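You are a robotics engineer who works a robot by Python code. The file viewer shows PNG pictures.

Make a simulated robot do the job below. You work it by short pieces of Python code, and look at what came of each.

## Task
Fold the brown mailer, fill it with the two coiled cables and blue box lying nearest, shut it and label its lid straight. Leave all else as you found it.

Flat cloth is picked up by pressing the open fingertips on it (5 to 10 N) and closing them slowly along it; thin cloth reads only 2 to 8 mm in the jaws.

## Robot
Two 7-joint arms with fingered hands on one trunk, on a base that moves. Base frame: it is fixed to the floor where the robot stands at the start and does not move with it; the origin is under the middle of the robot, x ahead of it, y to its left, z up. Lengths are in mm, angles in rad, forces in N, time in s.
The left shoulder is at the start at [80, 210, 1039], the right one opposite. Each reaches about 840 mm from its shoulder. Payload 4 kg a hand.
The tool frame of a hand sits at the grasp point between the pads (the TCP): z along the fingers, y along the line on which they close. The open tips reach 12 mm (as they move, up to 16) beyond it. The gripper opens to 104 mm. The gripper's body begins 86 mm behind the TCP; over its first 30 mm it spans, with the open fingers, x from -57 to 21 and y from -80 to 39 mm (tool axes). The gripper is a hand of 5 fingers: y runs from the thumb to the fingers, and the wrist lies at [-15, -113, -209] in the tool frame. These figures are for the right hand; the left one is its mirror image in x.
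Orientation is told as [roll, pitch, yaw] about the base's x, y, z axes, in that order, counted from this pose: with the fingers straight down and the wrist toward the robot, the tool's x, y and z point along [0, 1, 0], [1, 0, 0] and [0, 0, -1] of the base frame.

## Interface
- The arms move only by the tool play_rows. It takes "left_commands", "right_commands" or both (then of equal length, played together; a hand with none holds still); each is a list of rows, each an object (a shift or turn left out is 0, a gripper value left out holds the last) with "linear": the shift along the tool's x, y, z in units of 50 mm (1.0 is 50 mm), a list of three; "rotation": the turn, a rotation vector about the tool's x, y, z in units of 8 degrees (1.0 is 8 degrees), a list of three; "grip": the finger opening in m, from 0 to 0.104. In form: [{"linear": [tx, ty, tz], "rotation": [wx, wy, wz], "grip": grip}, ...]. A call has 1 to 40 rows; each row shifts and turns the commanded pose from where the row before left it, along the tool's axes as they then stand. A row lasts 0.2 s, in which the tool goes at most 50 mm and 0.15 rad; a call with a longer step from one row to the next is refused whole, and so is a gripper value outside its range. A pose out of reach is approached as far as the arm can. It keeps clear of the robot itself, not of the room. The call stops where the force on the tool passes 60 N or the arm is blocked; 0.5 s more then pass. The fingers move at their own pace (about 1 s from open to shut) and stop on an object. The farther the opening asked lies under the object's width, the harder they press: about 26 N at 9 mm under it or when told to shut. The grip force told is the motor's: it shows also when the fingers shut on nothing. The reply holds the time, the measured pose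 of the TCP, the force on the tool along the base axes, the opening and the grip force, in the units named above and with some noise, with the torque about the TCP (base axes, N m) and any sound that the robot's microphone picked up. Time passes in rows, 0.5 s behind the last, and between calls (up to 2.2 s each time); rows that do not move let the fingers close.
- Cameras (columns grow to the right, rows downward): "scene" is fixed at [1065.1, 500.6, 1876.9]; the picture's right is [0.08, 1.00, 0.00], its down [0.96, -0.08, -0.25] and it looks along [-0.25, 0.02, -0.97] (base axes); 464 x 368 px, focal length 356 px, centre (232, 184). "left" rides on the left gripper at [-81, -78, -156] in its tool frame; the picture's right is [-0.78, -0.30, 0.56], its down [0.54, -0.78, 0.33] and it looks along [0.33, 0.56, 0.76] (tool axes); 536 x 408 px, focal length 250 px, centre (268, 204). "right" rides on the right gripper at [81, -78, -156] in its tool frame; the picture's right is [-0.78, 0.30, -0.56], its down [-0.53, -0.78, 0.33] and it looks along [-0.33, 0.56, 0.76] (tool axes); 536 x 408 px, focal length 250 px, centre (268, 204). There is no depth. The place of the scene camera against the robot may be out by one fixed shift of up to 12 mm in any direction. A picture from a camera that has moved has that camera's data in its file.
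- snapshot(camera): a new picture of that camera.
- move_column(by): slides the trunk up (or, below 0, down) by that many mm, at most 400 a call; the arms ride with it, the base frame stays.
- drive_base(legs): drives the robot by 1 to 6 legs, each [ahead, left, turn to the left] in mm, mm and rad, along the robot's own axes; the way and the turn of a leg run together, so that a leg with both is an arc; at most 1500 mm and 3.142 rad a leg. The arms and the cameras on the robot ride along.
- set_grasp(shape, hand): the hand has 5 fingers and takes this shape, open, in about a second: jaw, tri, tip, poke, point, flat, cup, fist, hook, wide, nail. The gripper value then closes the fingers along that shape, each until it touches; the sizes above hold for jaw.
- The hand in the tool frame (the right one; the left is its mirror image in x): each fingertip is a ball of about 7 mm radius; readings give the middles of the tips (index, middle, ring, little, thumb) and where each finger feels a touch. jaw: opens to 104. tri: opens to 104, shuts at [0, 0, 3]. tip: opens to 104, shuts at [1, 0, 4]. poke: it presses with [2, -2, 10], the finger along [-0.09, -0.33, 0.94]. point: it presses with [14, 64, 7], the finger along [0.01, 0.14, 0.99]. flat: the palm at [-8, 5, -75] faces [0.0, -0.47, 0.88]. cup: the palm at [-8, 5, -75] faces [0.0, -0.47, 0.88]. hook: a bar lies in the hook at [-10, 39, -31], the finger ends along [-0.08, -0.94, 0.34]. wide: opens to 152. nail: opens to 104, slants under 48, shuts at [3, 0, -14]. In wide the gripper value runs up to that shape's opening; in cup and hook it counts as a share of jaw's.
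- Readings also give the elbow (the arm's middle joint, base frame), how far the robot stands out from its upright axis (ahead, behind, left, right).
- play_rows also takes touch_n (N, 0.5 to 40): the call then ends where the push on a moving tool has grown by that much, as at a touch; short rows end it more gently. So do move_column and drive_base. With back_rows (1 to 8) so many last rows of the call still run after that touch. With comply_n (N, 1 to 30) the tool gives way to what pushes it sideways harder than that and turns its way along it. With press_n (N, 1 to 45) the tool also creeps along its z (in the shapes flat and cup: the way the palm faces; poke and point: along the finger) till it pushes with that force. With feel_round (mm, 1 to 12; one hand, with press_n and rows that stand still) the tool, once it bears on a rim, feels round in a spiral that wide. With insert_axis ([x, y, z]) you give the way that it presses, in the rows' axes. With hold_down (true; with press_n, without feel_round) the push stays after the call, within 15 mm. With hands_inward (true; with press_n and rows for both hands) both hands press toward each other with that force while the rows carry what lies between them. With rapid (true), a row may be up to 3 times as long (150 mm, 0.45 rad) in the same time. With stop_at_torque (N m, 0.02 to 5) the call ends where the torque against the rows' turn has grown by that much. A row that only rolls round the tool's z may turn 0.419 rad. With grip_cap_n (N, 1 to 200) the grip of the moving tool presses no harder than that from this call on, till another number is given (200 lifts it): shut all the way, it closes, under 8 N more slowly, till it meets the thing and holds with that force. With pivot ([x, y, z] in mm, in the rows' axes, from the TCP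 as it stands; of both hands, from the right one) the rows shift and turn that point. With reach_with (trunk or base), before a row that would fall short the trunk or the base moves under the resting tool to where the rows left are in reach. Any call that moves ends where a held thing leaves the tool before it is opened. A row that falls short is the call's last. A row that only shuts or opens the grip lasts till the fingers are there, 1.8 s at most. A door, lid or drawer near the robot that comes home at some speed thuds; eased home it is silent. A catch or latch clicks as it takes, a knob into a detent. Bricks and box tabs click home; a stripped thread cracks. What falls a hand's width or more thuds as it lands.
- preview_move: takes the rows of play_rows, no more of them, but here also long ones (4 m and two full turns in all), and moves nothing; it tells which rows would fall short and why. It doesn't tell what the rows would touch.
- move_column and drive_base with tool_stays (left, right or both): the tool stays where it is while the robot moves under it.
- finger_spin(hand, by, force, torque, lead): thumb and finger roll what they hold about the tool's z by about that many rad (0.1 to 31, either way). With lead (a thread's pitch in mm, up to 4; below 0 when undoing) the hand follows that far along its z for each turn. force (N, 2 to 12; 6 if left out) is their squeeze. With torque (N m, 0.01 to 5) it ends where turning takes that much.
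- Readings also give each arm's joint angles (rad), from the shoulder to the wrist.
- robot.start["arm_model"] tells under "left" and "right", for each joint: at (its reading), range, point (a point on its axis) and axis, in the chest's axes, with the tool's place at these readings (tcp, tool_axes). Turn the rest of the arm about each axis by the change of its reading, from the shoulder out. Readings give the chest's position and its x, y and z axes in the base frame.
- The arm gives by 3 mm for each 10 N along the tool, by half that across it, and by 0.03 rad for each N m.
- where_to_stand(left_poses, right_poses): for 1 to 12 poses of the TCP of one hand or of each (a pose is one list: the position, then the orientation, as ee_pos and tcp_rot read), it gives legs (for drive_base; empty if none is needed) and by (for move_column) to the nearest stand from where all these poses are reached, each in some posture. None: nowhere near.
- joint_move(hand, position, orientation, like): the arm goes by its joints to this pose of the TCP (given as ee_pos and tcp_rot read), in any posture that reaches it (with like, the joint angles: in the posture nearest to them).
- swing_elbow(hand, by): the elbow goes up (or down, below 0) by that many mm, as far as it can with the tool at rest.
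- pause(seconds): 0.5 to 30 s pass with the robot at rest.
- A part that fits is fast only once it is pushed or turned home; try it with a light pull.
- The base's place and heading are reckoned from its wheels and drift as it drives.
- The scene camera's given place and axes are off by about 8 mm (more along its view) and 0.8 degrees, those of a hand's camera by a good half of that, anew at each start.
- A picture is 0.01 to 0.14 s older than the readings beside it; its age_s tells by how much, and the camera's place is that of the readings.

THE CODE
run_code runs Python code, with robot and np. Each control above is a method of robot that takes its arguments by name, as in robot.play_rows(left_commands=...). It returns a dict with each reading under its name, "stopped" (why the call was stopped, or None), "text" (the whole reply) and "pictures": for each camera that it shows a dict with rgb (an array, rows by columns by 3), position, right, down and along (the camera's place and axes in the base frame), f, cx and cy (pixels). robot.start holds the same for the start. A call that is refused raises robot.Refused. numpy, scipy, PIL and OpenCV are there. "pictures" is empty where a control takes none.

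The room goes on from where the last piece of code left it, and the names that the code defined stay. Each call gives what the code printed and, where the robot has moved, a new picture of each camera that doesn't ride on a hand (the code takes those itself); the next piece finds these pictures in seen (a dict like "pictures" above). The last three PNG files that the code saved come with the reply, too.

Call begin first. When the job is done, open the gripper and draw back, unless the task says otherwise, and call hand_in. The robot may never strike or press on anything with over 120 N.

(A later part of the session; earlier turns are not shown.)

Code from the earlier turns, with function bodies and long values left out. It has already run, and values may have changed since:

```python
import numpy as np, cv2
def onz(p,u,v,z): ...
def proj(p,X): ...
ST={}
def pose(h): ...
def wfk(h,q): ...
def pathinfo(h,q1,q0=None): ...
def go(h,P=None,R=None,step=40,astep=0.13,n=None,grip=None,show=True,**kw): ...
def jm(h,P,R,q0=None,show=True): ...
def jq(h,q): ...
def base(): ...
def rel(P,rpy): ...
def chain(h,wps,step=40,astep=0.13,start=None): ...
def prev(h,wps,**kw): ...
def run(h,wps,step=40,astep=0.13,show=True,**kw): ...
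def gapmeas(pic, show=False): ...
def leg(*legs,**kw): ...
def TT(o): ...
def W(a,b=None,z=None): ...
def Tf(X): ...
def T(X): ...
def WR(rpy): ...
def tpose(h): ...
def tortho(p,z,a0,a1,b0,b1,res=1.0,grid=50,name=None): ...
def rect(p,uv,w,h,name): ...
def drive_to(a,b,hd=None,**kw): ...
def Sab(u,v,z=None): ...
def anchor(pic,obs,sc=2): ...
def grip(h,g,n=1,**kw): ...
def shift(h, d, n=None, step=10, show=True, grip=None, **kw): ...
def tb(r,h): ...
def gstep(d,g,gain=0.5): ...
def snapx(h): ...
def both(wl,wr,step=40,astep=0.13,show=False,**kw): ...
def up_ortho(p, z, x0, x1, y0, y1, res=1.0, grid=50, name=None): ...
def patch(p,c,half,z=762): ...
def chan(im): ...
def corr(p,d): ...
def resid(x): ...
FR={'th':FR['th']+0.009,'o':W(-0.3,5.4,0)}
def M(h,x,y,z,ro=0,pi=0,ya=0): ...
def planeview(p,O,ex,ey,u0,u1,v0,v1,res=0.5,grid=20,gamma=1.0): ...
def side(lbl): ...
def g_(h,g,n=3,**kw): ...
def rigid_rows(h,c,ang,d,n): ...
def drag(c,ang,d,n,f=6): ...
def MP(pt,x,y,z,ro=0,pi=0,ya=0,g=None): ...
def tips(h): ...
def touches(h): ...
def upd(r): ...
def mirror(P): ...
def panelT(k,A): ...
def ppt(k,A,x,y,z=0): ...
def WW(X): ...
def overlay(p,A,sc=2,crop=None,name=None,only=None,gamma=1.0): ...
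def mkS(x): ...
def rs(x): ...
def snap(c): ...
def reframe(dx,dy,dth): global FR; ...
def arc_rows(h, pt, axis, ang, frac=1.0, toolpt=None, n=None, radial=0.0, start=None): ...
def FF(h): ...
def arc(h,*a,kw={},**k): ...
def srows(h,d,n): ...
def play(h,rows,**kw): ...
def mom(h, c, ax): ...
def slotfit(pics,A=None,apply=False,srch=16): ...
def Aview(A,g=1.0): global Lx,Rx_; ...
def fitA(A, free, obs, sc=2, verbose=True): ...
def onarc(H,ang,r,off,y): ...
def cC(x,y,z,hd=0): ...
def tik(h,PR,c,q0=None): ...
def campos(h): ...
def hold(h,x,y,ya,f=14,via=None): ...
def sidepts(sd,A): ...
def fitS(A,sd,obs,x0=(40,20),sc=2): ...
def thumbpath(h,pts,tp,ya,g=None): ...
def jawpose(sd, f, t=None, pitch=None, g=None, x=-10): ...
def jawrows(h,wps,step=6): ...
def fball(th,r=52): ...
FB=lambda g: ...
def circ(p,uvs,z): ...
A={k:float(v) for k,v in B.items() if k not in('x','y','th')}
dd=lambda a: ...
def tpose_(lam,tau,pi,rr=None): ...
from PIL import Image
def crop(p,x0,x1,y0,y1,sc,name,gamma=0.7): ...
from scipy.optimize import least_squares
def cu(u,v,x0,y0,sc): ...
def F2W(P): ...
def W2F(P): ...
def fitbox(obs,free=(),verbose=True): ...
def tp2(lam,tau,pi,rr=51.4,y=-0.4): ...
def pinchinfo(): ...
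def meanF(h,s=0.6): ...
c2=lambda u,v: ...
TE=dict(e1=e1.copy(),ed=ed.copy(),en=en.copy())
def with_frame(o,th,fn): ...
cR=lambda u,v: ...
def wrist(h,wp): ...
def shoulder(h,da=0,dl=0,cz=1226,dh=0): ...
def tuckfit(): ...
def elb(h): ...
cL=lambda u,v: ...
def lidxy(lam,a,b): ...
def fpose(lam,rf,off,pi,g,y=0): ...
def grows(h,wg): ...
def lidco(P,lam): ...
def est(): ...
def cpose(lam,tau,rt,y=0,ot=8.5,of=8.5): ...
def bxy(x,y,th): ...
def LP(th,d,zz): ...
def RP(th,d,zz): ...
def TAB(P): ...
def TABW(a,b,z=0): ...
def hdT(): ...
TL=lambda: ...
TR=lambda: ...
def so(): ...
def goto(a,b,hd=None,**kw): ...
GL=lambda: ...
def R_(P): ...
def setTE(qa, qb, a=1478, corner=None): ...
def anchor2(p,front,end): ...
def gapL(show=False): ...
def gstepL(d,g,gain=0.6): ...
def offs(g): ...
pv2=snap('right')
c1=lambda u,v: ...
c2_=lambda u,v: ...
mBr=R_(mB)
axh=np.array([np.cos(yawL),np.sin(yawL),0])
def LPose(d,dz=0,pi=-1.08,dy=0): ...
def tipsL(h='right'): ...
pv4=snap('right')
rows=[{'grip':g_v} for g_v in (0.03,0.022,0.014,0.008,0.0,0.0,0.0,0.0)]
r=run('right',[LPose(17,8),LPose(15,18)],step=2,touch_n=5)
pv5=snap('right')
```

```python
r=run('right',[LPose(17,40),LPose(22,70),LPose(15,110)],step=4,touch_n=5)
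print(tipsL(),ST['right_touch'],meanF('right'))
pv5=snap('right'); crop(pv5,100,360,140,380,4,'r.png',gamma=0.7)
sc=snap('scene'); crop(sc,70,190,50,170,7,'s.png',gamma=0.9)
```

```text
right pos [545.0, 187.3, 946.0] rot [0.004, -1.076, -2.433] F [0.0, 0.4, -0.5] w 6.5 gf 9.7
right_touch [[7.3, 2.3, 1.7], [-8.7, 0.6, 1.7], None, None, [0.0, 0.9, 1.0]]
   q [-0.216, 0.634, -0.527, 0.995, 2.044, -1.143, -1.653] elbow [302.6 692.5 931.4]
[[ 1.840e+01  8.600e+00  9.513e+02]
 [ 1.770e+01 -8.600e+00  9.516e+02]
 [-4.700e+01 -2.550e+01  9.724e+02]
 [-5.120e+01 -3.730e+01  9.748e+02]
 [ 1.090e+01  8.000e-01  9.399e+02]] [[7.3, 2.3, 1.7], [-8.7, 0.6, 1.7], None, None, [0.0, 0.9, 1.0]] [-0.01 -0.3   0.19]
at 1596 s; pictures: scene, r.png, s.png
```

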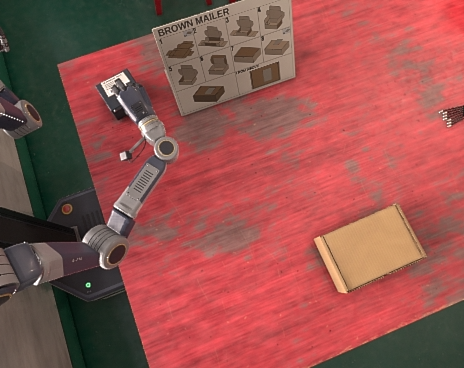

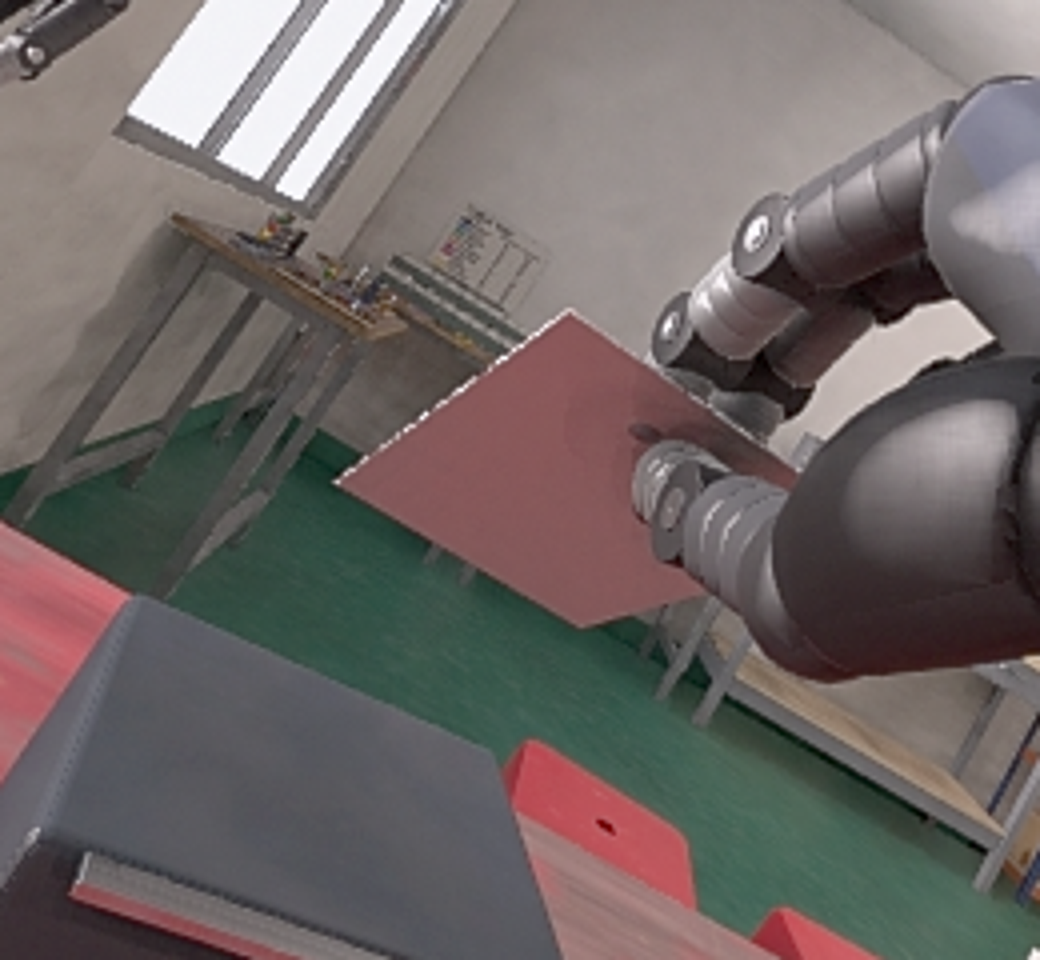

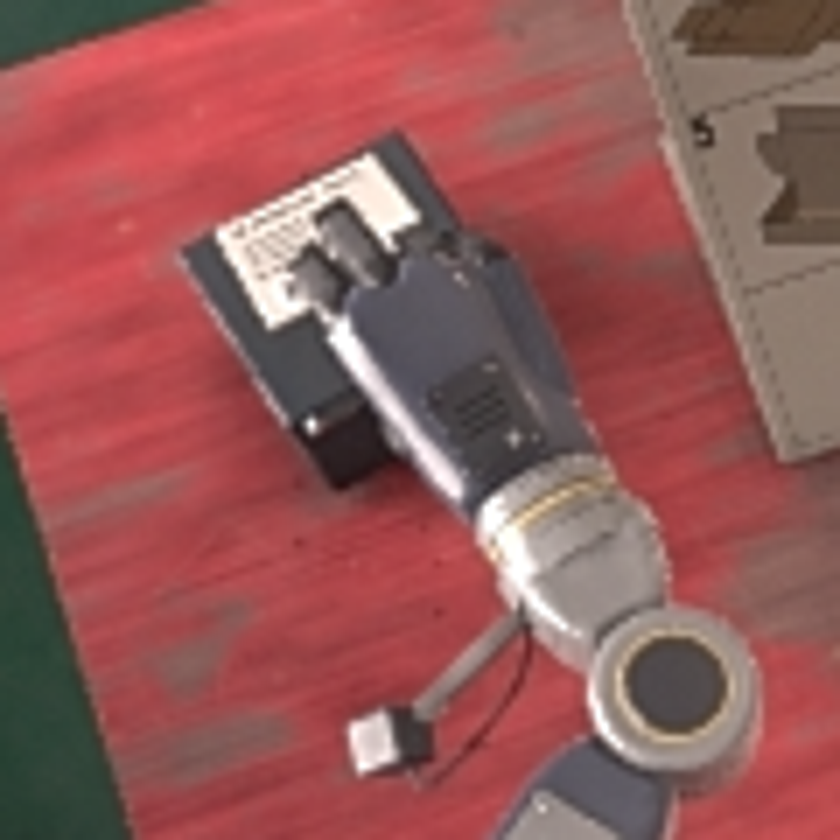

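```python
from scipy.spatial.transform import Rotation as Rot
LC={'BL':(37.5,0),'BR':(-37.5,0),'TL':(37.5,115),'TR':(-37.5,115)}
def labfit(obs,x0=None,prior=True):
    # label frame in the right tool frame: origin = middle of the barcode end; x left, z along the label
    p,R=pose('right')
    def f(z):
        Rl=Rot.from_rotvec(z[3:]).as_matrix(); out=[]
        for pic,k,uv in obs:
            X=p+R@(z[:3]+Rl@np.array([LC[k][0],0,LC[k][1]])); out+=list(np.array(proj(pic,X))-np.array(uv))
        if prior:
            tp=np.array(ST['right_fingertips']); mid=((tp[0]+tp[1])/2+tp[4])/2
            out.append(((mid-z[:3])@Rl[:,1])*0.7)
        return np.array(out)
    s=least_squares(f,x0 if x0 is not None else [0,0,-15,0,0,0]); print(s.x[:3].round(1),np.degrees(s.x[3:]).round(1),s.fun.round(1)); return s.x
cc=lambda u,v:cu(u,v,100,140,4)
zl=labfit([(pv5,'BL',cc(571,310)),(pv5,'TL',cc(334,484)),(pv5,'TR',cc(582,629))])
CAR=lambda:rel([400,0,1080],[0,-1.0,0.9])
prev('right',[LPose(-60,140),CAR()])
```

```text
[  1.2   2.  -17.3] [ 5.  -1.   2.8] [ 0.  -0.1  0.3  0.2 -0.3 -0.2  0.2]
10 every row is in reach
at 1596 s; pictures: scene
```

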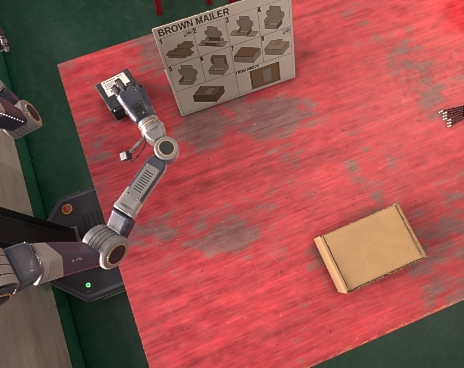

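```python
r=run('right',[LPose(-60,140),CAR()],step=15,astep=0.07)
r=upd(robot.move_column(by=150)); print(r['stopped'],so())
r=run('left',[GL()],step=25)
print(R_(ST['right_elbow']),ST['right_touch'],so())
pv6=snap('right'); crop(pv6,100,360,140,380,4,'r.png',gamma=0.7)
g=gapL(); print(offs(g))
```

```text
right pos [754.7, 285.7, 1079.5] rot [0.001, -1.003, 2.963] F [0.1, -0.4, -0.4] w 6.5 gf 10.5
right_touch [[7.7, 1.6, 2.1], [-8.1, 1.9, 2.6], None, None, [0.0, 0.8, 0.5]]
   q [0.361, -0.03, -0.44, 2.321, 1.075, -0.984, -0.73] elbow [278.  884.4 883.7]
None ['stands out: [427.0, 270.0, 590.0, 292.0]', 'chest position: [943.9, -64.4, 1331.0]']
left pos [429.2, -226.8, 1002.0] rot [-0.003, 0.153, -3.101] F [0.2, 0.2, -0.4] w 0.0 gf 19.9
right_touch [[8.2, 2.0, 1.6], [-7.5, 1.5, 1.2], None, None, [-0.2, 1.4, 2.5]]
   q [1.408, 0.162, 0.297, 2.053, 0.229, -1.785, -0.492] elbow [ 725.6  841.5 1030.9]
[  53.86245734 -210.53466624 1026.6       ] [[8.2, 2.0, 1.6], [-7.5, 1.5, 1.2], None, None, [-0.2, 1.4, 2.5]] ['stands out: [427.0, 270.0, 593.0, 292.0]', 'chest position: [944.1, -64.5, 1331.0]']
{'table': (np.float64(-0.1183), np.float64(148.4), np.float64(219.3)), 'top': (np.float64(-0.004), np.float64(-340.4), np.float64(-338.0)), 'bot': (np.float64(-0.0046), np.float64(-282.9), np.float64(-280.1))}
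(np.float64(-4.957820340586291), np.float64(-0.004273366737863106))
at 1604 s; pictures: scene, r.png
```

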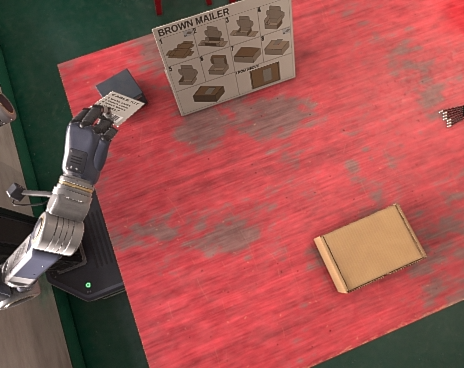

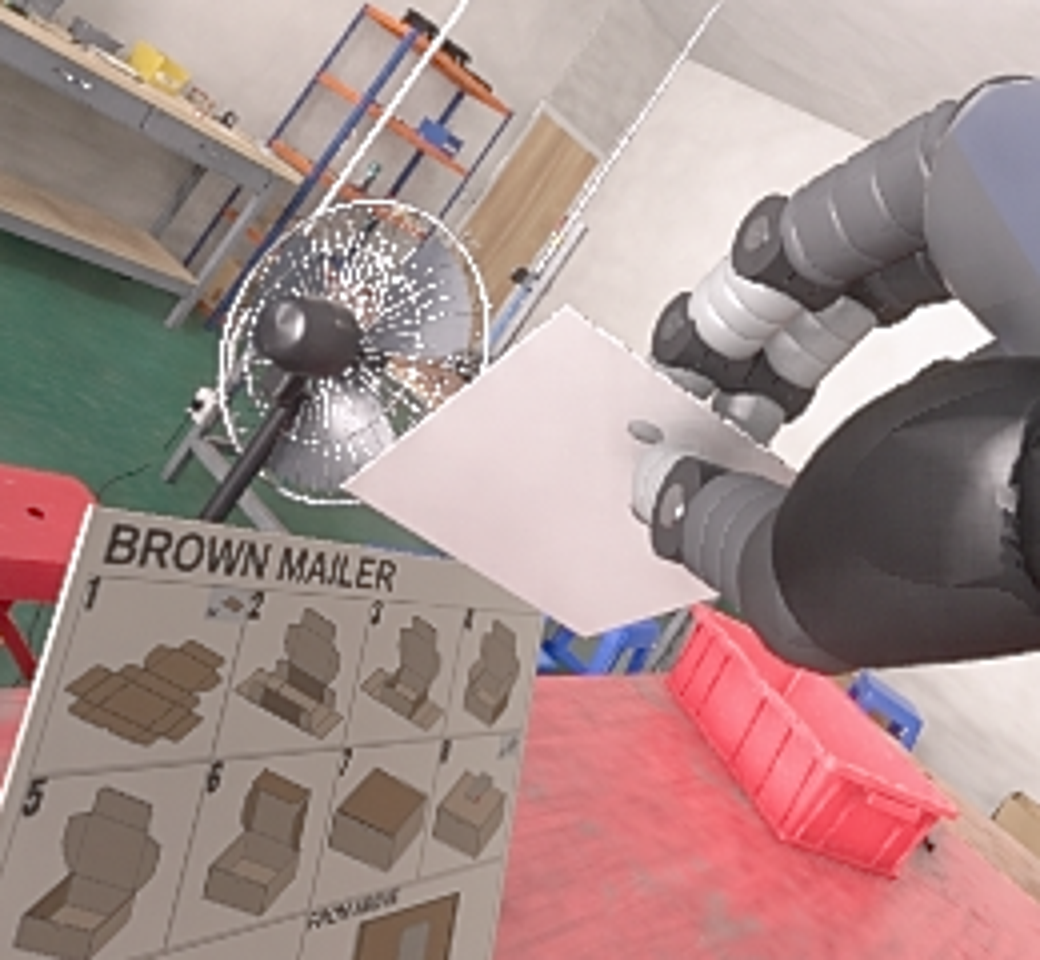

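```python
for i in range(7):
    r,g=gstepL(-70,g,gain=0.6)
    o_,s_=offs(g); print('  off %.1f sl %.4f'%(o_,s_),TAB(base()[0]).round(0))
    if r['stopped'] or abs(o_)>8 or abs(s_)>0.02: print('check'); break
print(ST['right_touch'],ST['right_grip_width'])
pv6=snap('right'); crop(pv6,100,360,140,380,4,'r.png',gamma=0.7)
```

```text
moved [ -6.8 -72.2] -0.005 stopped None dt 1.6 []
{'table': (np.float64(-0.0844), np.float64(164.4), np.float64(215.0)), 'top': (np.float64(0.0027), np.float64(-332.3), np.float64(-333.9)), 'bot': (np.float64(0.003), np.float64(-274.4), np.float64(-276.2))}
  off 2.5 sl 0.0029 [ 846. -378.    0.]
moved [ -0.8 -67.7] 0.006 stopped None dt 1.6 []
{'table': (np.float64(-0.0548), np.float64(180.5), np.float64(213.3)), 'top': (np.float64(-0.0019), np.float64(-332.1), np.float64(-330.9)), 'bot': (np.float64(-0.0041), np.float64(-275.8), np.float64(-273.3))}
  off 2.0 sl -0.0030 [ 913. -377.    0.]
moved [  4.7 -74.6] 0.002 stopped None dt 1.6 []
{'table': (np.float64(-0.0419), np.float64(182.3), np.float64(207.4)), 'top': (np.float64(-0.0021), np.float64(-335.3), np.float64(-334.0)), 'bot': (np.float64(-0.0046), np.float64(-279.0), np.float64(-276.2))}
  off -0.9 sl -0.0033 [ 988. -371.    0.]
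moved [ -4.8 -68.3] -0.007 stopped None dt 1.6 []
{'table': (np.float64(-0.0288), np.float64(187.7), np.float64(205.0)), 'top': (np.float64(0.0055), np.float64(-331.0), np.float64(-334.3)), 'bot': (np.float64(0.0036), np.float64(-274.8), np.float64(-277.0))}
  off 3.0 sl 0.0045 [1056. -374.    0.]
moved [  7.  -65.1] 0.001 stopped None dt 1.6 []
{'table': (np.float64(-0.0198), np.float64(186.5), np.float64(198.4)), 'top': (np.float64(0.0056), np.float64(-336.7), np.float64(-340.0)), 'bot': (np.float64(0.0026), np.float64(-280.6), np.float64(-282.1))}
  off -2.3 sl 0.0041 [1121. -365.    0.]
moved [ -6.  -74.5] 0.006 stopped None dt 1.6 []
{'table': (np.float64(-0.0232), np.float64(192.8), np.float64(206.8)), 'top': (np.float64(-0.0002), np.float64(-332.1), np.float64(-332.0)), 'bot': (np.float64(-0.0021), np.float64(-275.7), np.float64(-274.5))}
  off 2.1 sl -0.0011 [1196. -370.    0.]
moved [  4.2 -68.6] 0.001 stopped None dt 1.6 []
{'table': (np.float64(-0.0196), np.float64(190.5), np.float64(202.3)), 'top': (np.float64(-0.0), np.float64(-335.6), np.float64(-335.6)), 'bot': (np.float64(-0.002), np.float64(-278.9), np.float64(-277.7))}
  off -1.1 sl -0.0010 [1264. -364.    0.]
[[8.4, 1.3, 2.8], [-9.3, 1.6, 1.9], None, None, [-1.3, 1.1, 2.0]] 3.7
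at 1615 s; pictures: scene, r.png
```

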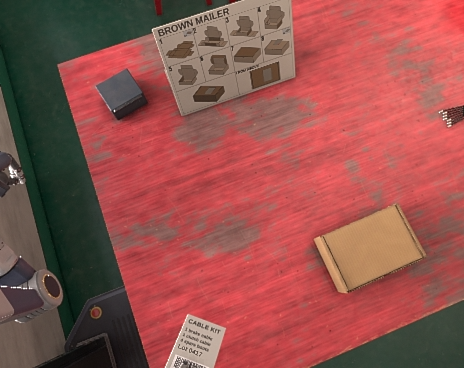

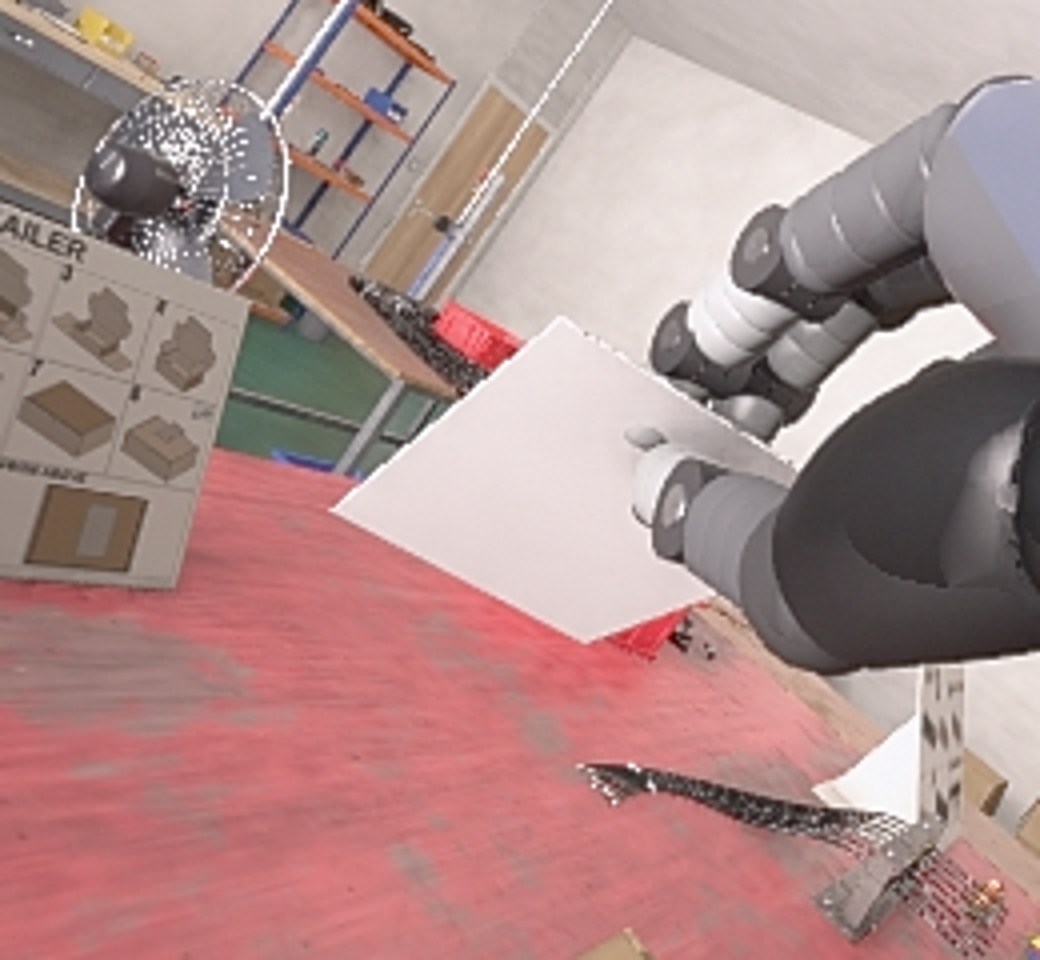

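```python
print(ST['right_fingertips'],ST['right_grip_force'])
zl=labfit([(pv6,'BL',cc(562,315)),(pv6,'TL',cc(331,511)),(pv6,'TR',cc(586,643))])
r=upd(robot.play_rows(right_commands=[{},{}],grip_cap_n=6))
print(ST['right_fingertips'],ST['right_grip_force'],ST['right_grip_width'],ST['right_touch'])
pv6=snap('right'); crop(pv6,100,360,140,380,4,'r.png',gamma=0.7)
```

```text
[[8.2, 6.1, 3.2], [-8.3, 5.9, 3.2], [-25.5, -5.0, -65.0], [-37.3, -4.9, -69.9], [0.3, -5.3, 0.4]] 10.1
[  0.3   2.6 -16. ] [ 7.4 -2.3  0.7] [ 0.  -0.   0.1  0.1 -0.1 -0.   0.1]
[[8.7, 7.1, 2.2], [-8.3, 5.9, 3.2], [-25.5, -5.0, -65.0], [-37.3, -4.9, -69.9], [-0.9, -6.0, 2.4]] 6.1 2.5 [[7.4, 0.9, 3.4], [-8.7, 1.0, 1.6], None, None, [-0.4, -0.7, 3.9]]
at 1616 s; pictures: scene, r.png
```

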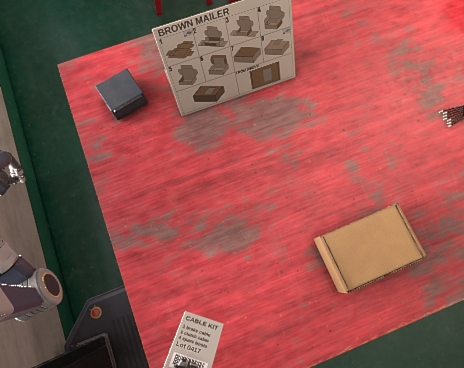

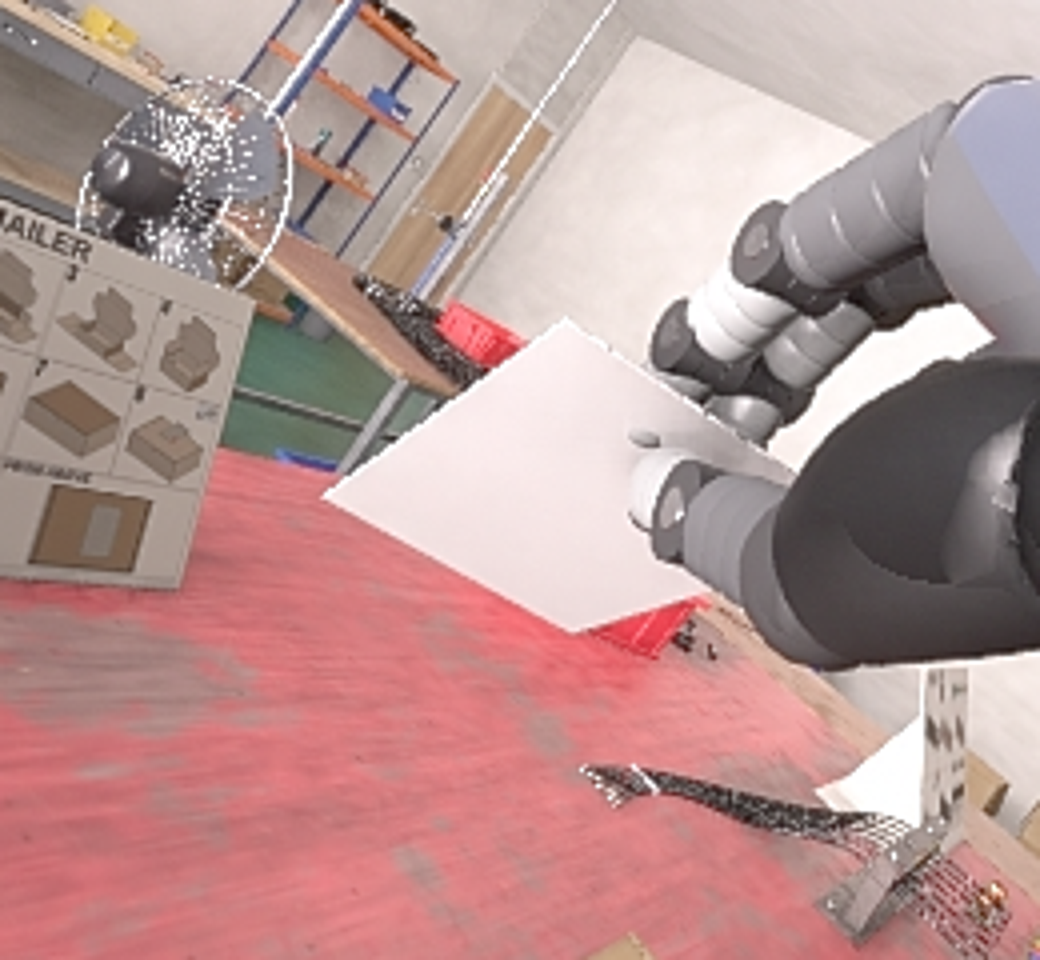

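```python
for i in range(8):
    r,g=gstepL(-70,g,gain=0.6)
    o_,s_=offs(g); print('  off %.1f sl %.4f'%(o_,s_),TAB(base()[0]).round(0))
    if r['stopped'] or abs(o_)>8 or abs(s_)>0.02: print('check'); break
    if TAB(base()[0])[0]>1790: break
print(ST['right_touch'],ST['right_grip_width'])
pv6=snap('right'); crop(pv6,100,360,140,380,4,'r.png',gamma=0.7)
p=snap('left'); Image.fromarray((255*(p['rgb']/255.)**0.7).astype(np.uint8)).resize((1072,816),Image.BICUBIC).save('l.png')
```

```text
moved [ -1.4 -73.1] 0.001 stopped None dt 1.6 []
{'table': (np.float64(-0.0191), np.float64(191.7), np.float64(203.1)), 'top': (np.float64(-0.001), np.float64(-335.1), np.float64(-334.5)), 'bot': (np.float64(-0.0021), np.float64(-277.8), np.float64(-276.5))}
  off -0.4 sl -0.0016 [1337. -363.    0.]
moved [ -3.  -71.8] -0.005 stopped None dt 1.6 []
{'table': (np.float64(-0.0133), np.float64(194.3), np.float64(202.3)), 'top': (np.float64(0.0056), np.float64(-332.1), np.float64(-335.4)), 'bot': (np.float64(0.0036), np.float64(-275.3), np.float64(-277.4))}
  off 2.1 sl 0.0046 [1409. -364.    0.]
moved [  8.5 -72.3] 0.007 stopped None dt 1.6 []
{'table': (np.float64(-0.0168), np.float64(188.7), np.float64(198.8)), 'top': (np.float64(-0.0003), np.float64(-341.4), np.float64(-341.3)), 'bot': (np.float64(-0.002), np.float64(-284.2), np.float64(-283.0))}
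  off -6.2 sl -0.0011 [1481. -354.    0.]
moved [ -8.7 -66.3] -0.006 stopped None dt 1.7 []
{'table': (np.float64(-0.0141), np.float64(191.9), np.float64(200.4)), 'top': (np.float64(0.0055), np.float64(-330.0), np.float64(-333.2)), 'bot': (np.float64(0.0038), np.float64(-273.7), np.float64(-275.9))}
  off 4.1 sl 0.0046 [1547. -361.    0.]
moved [  4.7 -75.6] 0.003 stopped None dt 1.6 []
{'table': (np.float64(-0.0143), np.float64(189.5), np.float64(198.1)), 'top': (np.float64(0.0043), np.float64(-334.4), np.float64(-336.9)), 'bot': (np.float64(0.0022), np.float64(-278.1), np.float64(-279.5))}
  off 0.0 sl 0.0033 [1623. -354.    0.]
moved [  2.5 -67. ] 0.0 stopped None dt 1.6 []
{'table': (np.float64(-0.0163), np.float64(184.8), np.float64(194.6)), 'top': (np.float64(0.0034), np.float64(-340.3), np.float64(-342.3)), 'bot': (np.float64(0.002), np.float64(-283.7), np.float64(-284.8))}
  off -5.1 sl 0.0027 [1690. -350.    0.]
moved [ -3.  -75.8] 0.005 stopped None dt 1.6 []
{'table': (np.float64(-0.0202), np.float64(188.3), np.float64(200.4)), 'top': (np.float64(0.0027), np.float64(-329.9), np.float64(-331.5)), 'bot': (np.float64(0.0004), np.float64(-273.8), np.float64(-274.1))}
  off 3.9 sl 0.0015 [1766. -351.    0.]
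moved [  0.1 -66.6] -0.009 stopped None dt 1.6 []
{'table': (np.float64(-0.0089), np.float64(189.0), np.float64(194.3)), 'top': (np.float64(0.0091), np.float64(-334.3), np.float64(-339.7)), 'bot': (np.float64(0.0071), np.float64(-277.8), np.float64(-282.0))}
  off 0.1 sl 0.0081 [1832. -349.    0.]
[[8.7, 1.0, 3.4], [-8.1, 0.6, 1.7], None, None, [-1.1, 0.2, 3.5]] 2.7
at 1629 s; pictures: scene, r.png, l.png
```

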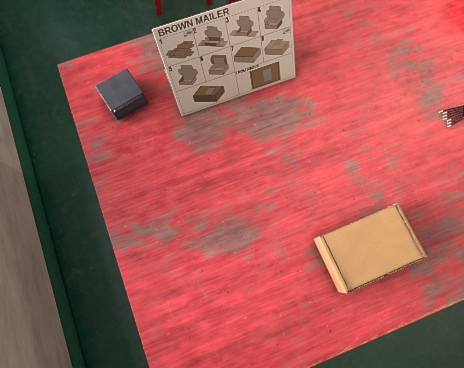

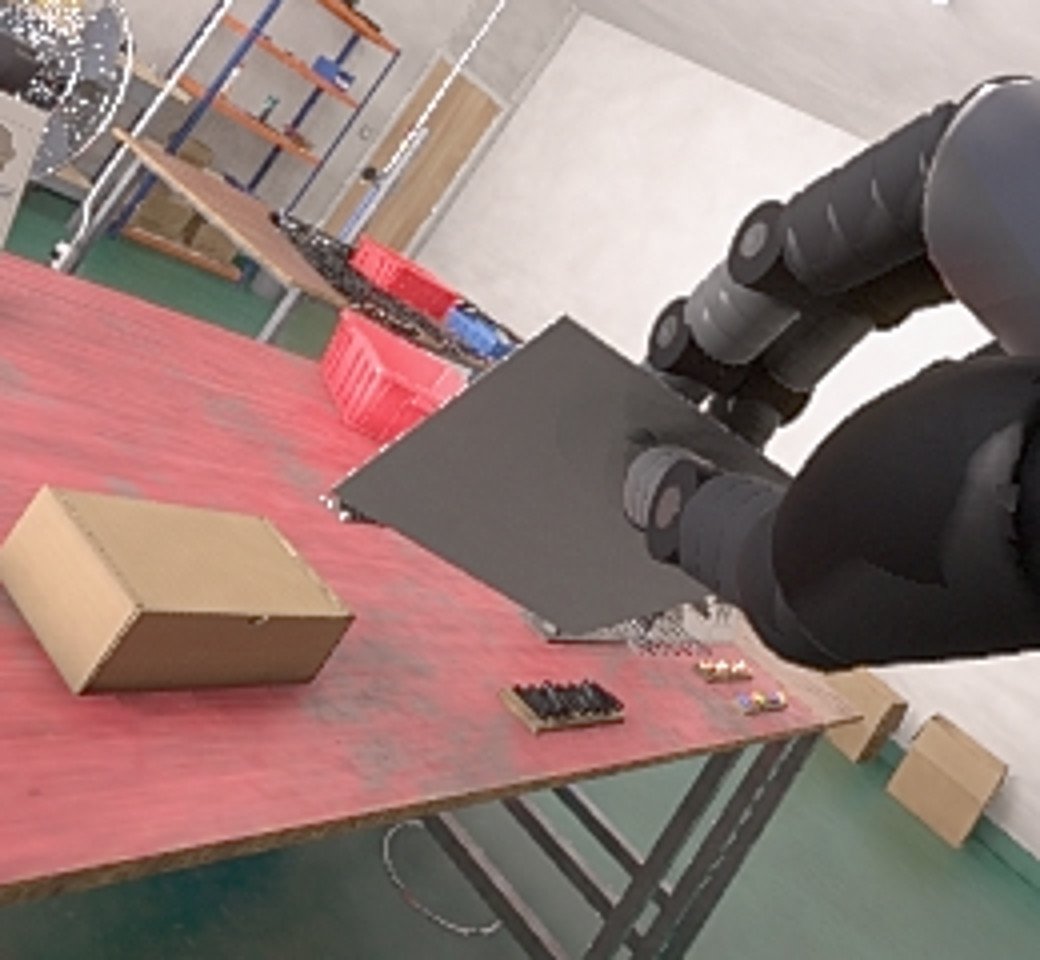

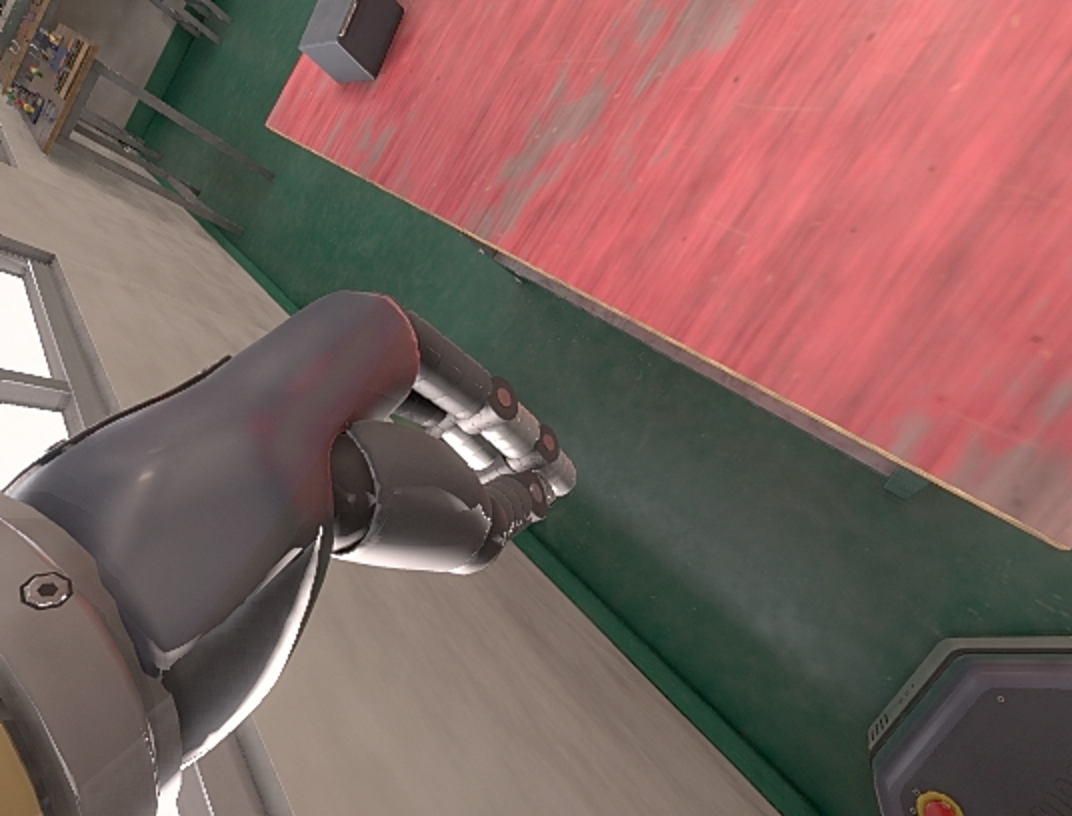

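```python
cF=onz(p,1062/2,546/2,760); cB=onz(p,268/2,125/2,760); en=(cB-cF)/np.linalg.norm(cB-cF); print(np.linalg.norm(cB-cF))
TE.update(e1=cF,en=en,ed=np.array([en[1],-en[0],0])); print(TAB(base()[0]),hdT())
r=leg([60,0,0])
r=run('left',[rel([420,380,1150],[0,-0.3,0.4]),rel([400,290,1130],[0,-0.1,0.0])],step=40); print(so())
r=goto(1865,480,0.0); print(TAB(base()[0]),hdT())
r=leg([0,0,np.pi/2-hdT()]); print(TAB(base()[0]),hdT(),ST['right_touch'])
p=snap('left'); Image.fromarray(p['rgb']).resize((1072,816),Image.BICUBIC).save('l.png')
pv6=snap('right'); Image.fromarray(pv6['rgb']).resize((1072,816),Image.BICUBIC).save('r.png')
```

```text
1191.48787236762
[1835.66483282 -349.72025987    0.        ] -0.009267073452799757
moved [60.  -1.5] 0.008 stopped None dt 1.6 []
left pos [1403.2, 702.1, 1130.0] rot [-0.001, -0.102, 2.073] F [0.9, 0.4, 0.2] w 0.0 gf 20.0
right_touch [[8.3, 0.3, 3.4], [-7.5, -0.7, 2.9], None, None, [0.2, 0.5, 3.0]]
   q [0.703, 0.415, -0.26, 2.309, 0.422, -1.962, -0.11] elbow [-289.4  719.3 1049.7]
['stands out: [440.0, 270.0, 350.0, 292.0]', 'chest position: [1845.9, 493.5, 1331.2]']
moved [779.6 -21.2] 0.027 stopped None dt 4.7 []
[1859.82397111  489.64714243    0.        ] 0.02573292654719994
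moved [0.1 1.7] -4.717 stopped None dt 4.0 []
[1858.12417567  489.67351419    0.        ] 1.591918233726786 [[8.8, 0.9, 4.1], [-7.9, 1.1, 2.3], None, None, [0.2, 1.1, 3.3]]
at 1643 s; pictures: scene, l.png, r.png
```

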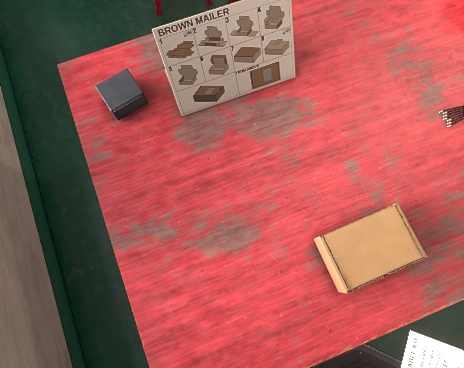

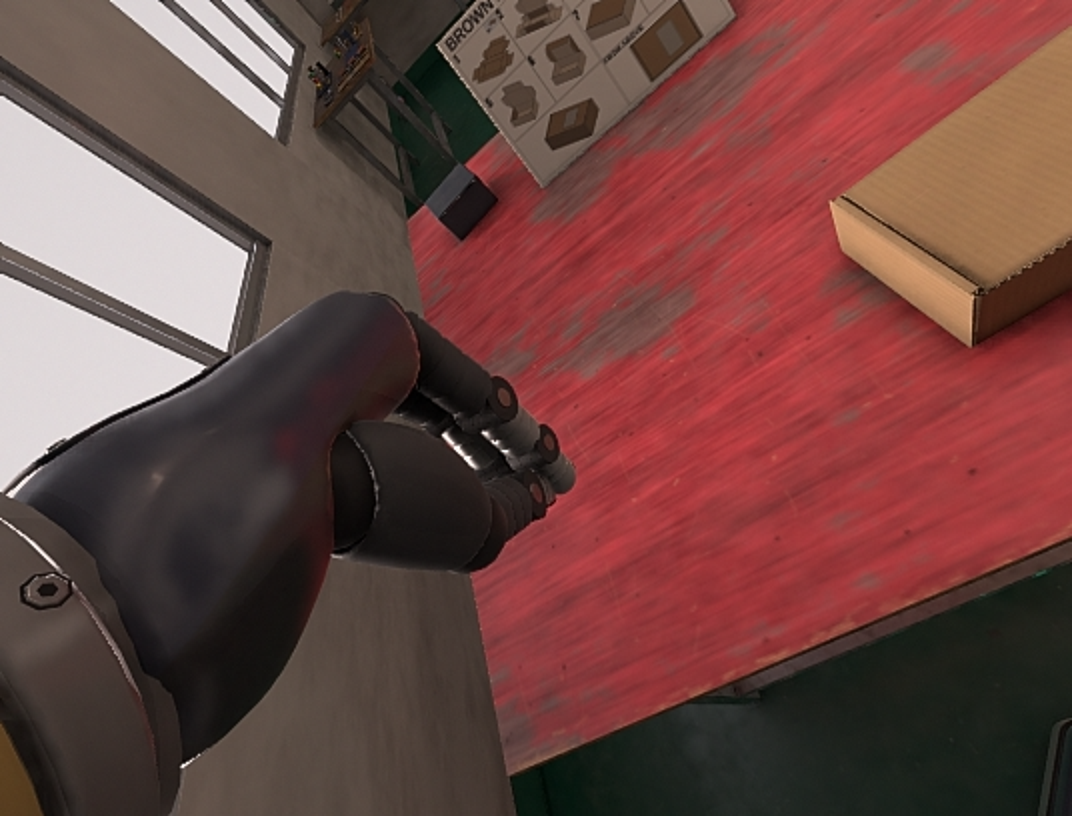

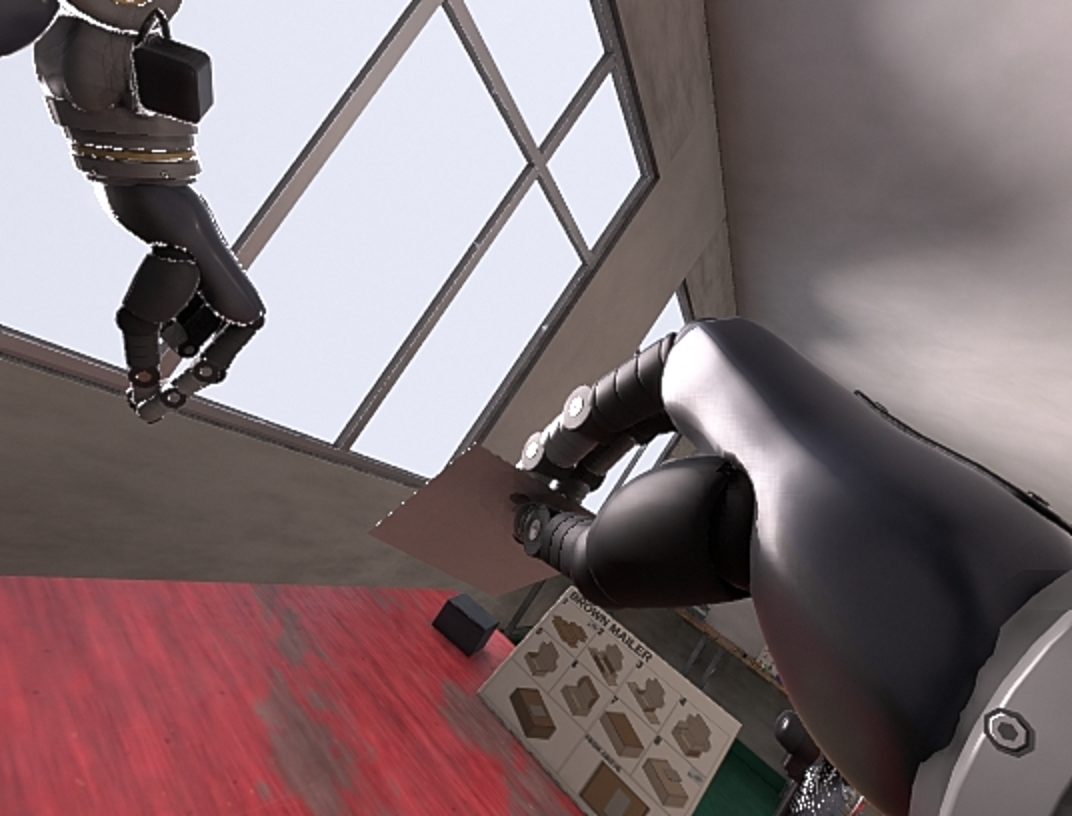

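```python
FLt=onz(p,975/2,293/2,841); BLt=onz(p,831/2,201/2,841); u=(BLt-FLt); print(np.linalg.norm(u)); th=np.arctan2(u[1],u[0])
FR['th']=th; FR['o']=(FLt+BLt)/2-129*np.array([-np.sin(th),np.cos(th),0]); FR['o'][2]=0
B,h=base(); print(W2F(B),(h-th+np.pi)%(2*np.pi)-np.pi)
r=run('right',[M('right',-140,-110,1060,0,-1.05,0.3)],step=15,astep=0.06)
r=run('left',[M('left',-60,120,1060,0,-0.1,-0.3)],step=30)
r=upd(robot.move_column(by=-170,tool_stays='both')); print(r['stopped'],so())
A.update(lid=91.3,tuck=90)
Aview(A)
```

```text
166.32185566492777
[-622.75033645  138.13226982    0.        ] -0.06664562423957587
right pos [949.6, 1120.8, 1057.7] rot [-0.003, -1.049, -2.244] F [0.2, -0.2, 0.5] w 0.0 gf 5.8
right_touch [[9.0, 1.3, 3.1], [-8.3, 0.8, 2.0], None, None, [1.4, 1.1, 3.4]]
   q [0.625, -0.187, -0.113, 1.773, 1.7, -0.887, -1.655] elbow [-614.3  -34.  1037.6]
left pos [1011.0, 883.3, 1060.3] rot [0.001, -0.101, -2.848] F [-0.1, 0.3, 0.6] w 0.0 gf 20.0
right_touch [[9.5, 1.3, 2.2], [-9.1, 0.7, 3.4], None, None, [-0.2, 0.3, 3.2]]
   q [0.038, 0.66, -0.595, 1.604, 0.11, -1.445, 0.384] elbow [-356.1  348.1 1081.1]
None ['stands out: [606.0, 270.0, 277.0, 374.0]', 'chest position: [1485.7, 1184.6, 1160.3]']
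at 1654 s; pictures: scene, l.png, r.png
```

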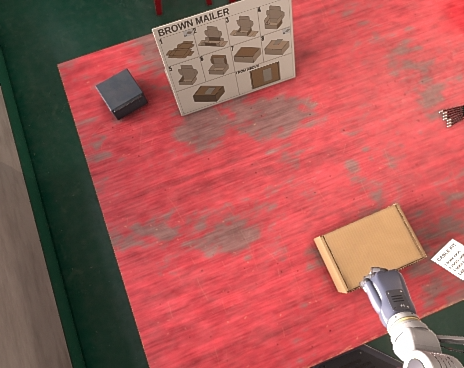

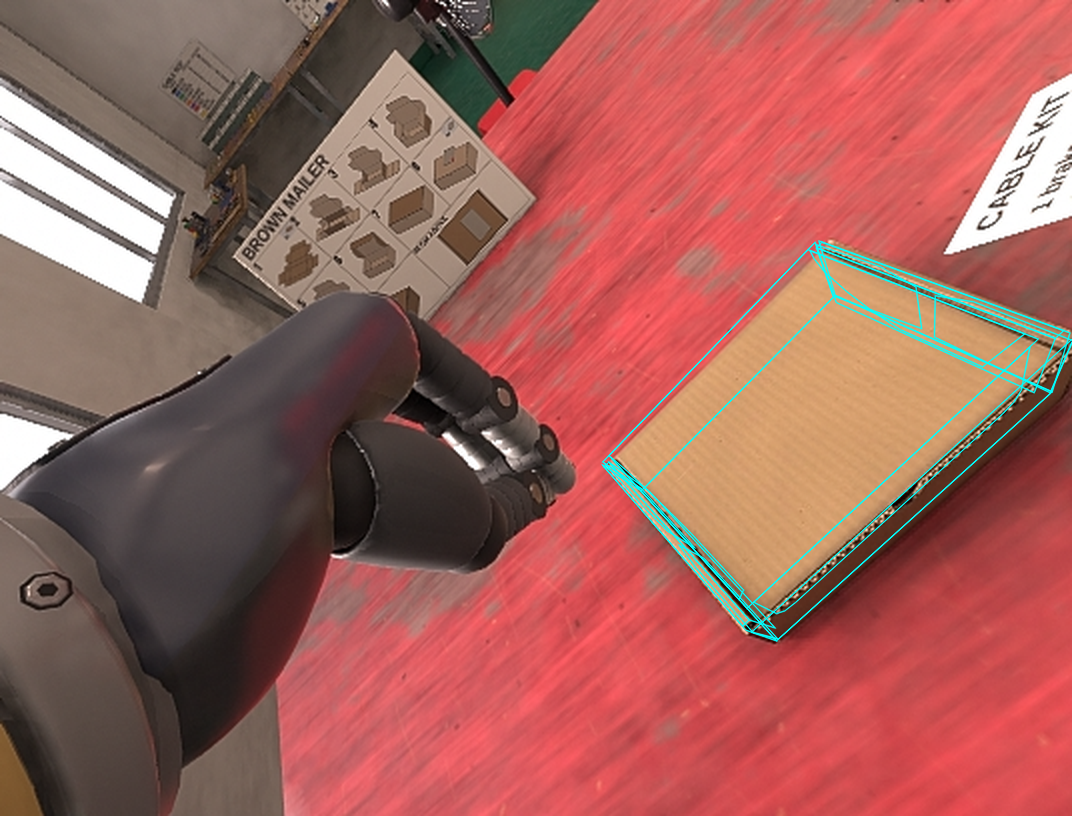

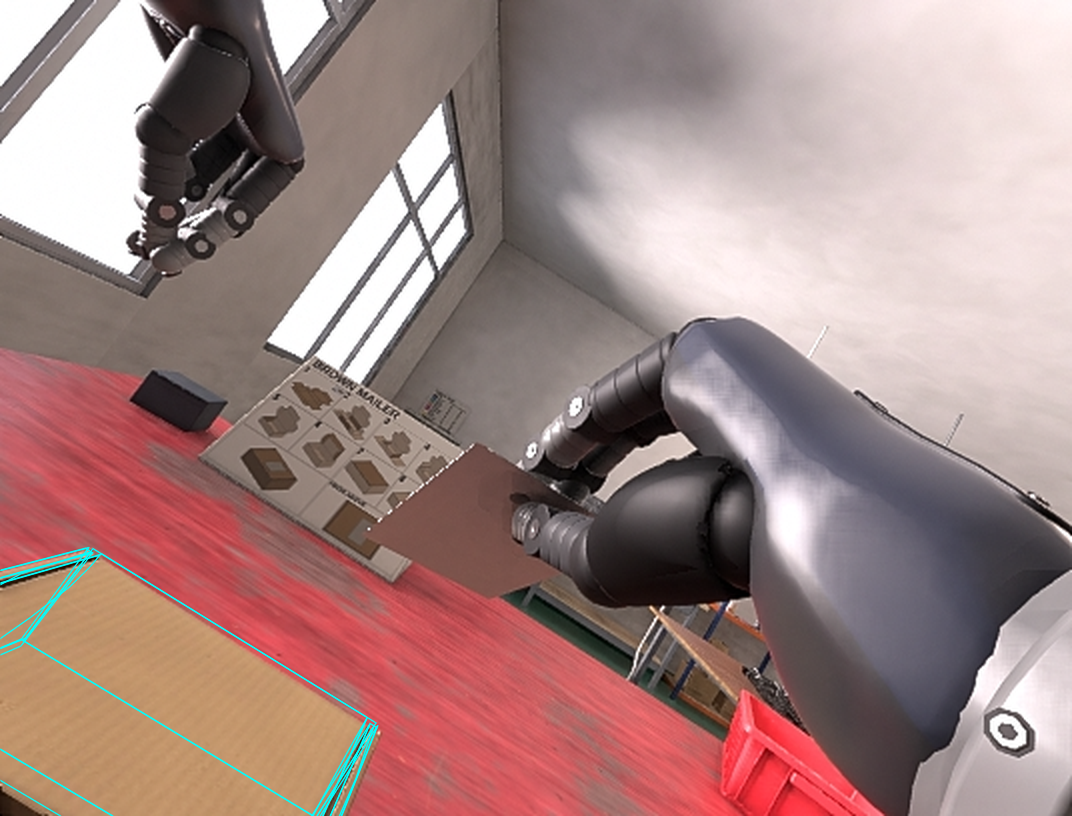

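```python
SV=M('left',235,130,905,0,-0.62,-0.25)
prev('left',[SV])
r=run('left',[SV],step=35)
ps=[snap('left') for _ in range(4)]
avg=dict(ps[0]); avg['rgb']=np.mean([q['rgb'] for q in ps],0).astype(np.uint8)
Image.fromarray(avg['rgb']).resize((1072,816),Image.BICUBIC).save('l.png')
crop(pv2,280,440,315,408,7,'r2.png',gamma=0.6)
```

```text
9 every row is in reach
left pos [773.1, 712.4, 903.1] rot [-0.001, -0.612, -2.798] F [0.0, 0.4, 0.2] w 0.0 gf 20.1
right_touch [[9.1, 0.5, 2.6], [-8.2, 1.5, 3.1], None, None, [0.7, 1.5, 2.6]]
   q [-0.148, 1.237, -0.436, 0.169, 0.15, -0.136, 0.278] elbow [-253.8  293.  1042.8]
at 1656 s; pictures: scene, l.png, r2.png
```

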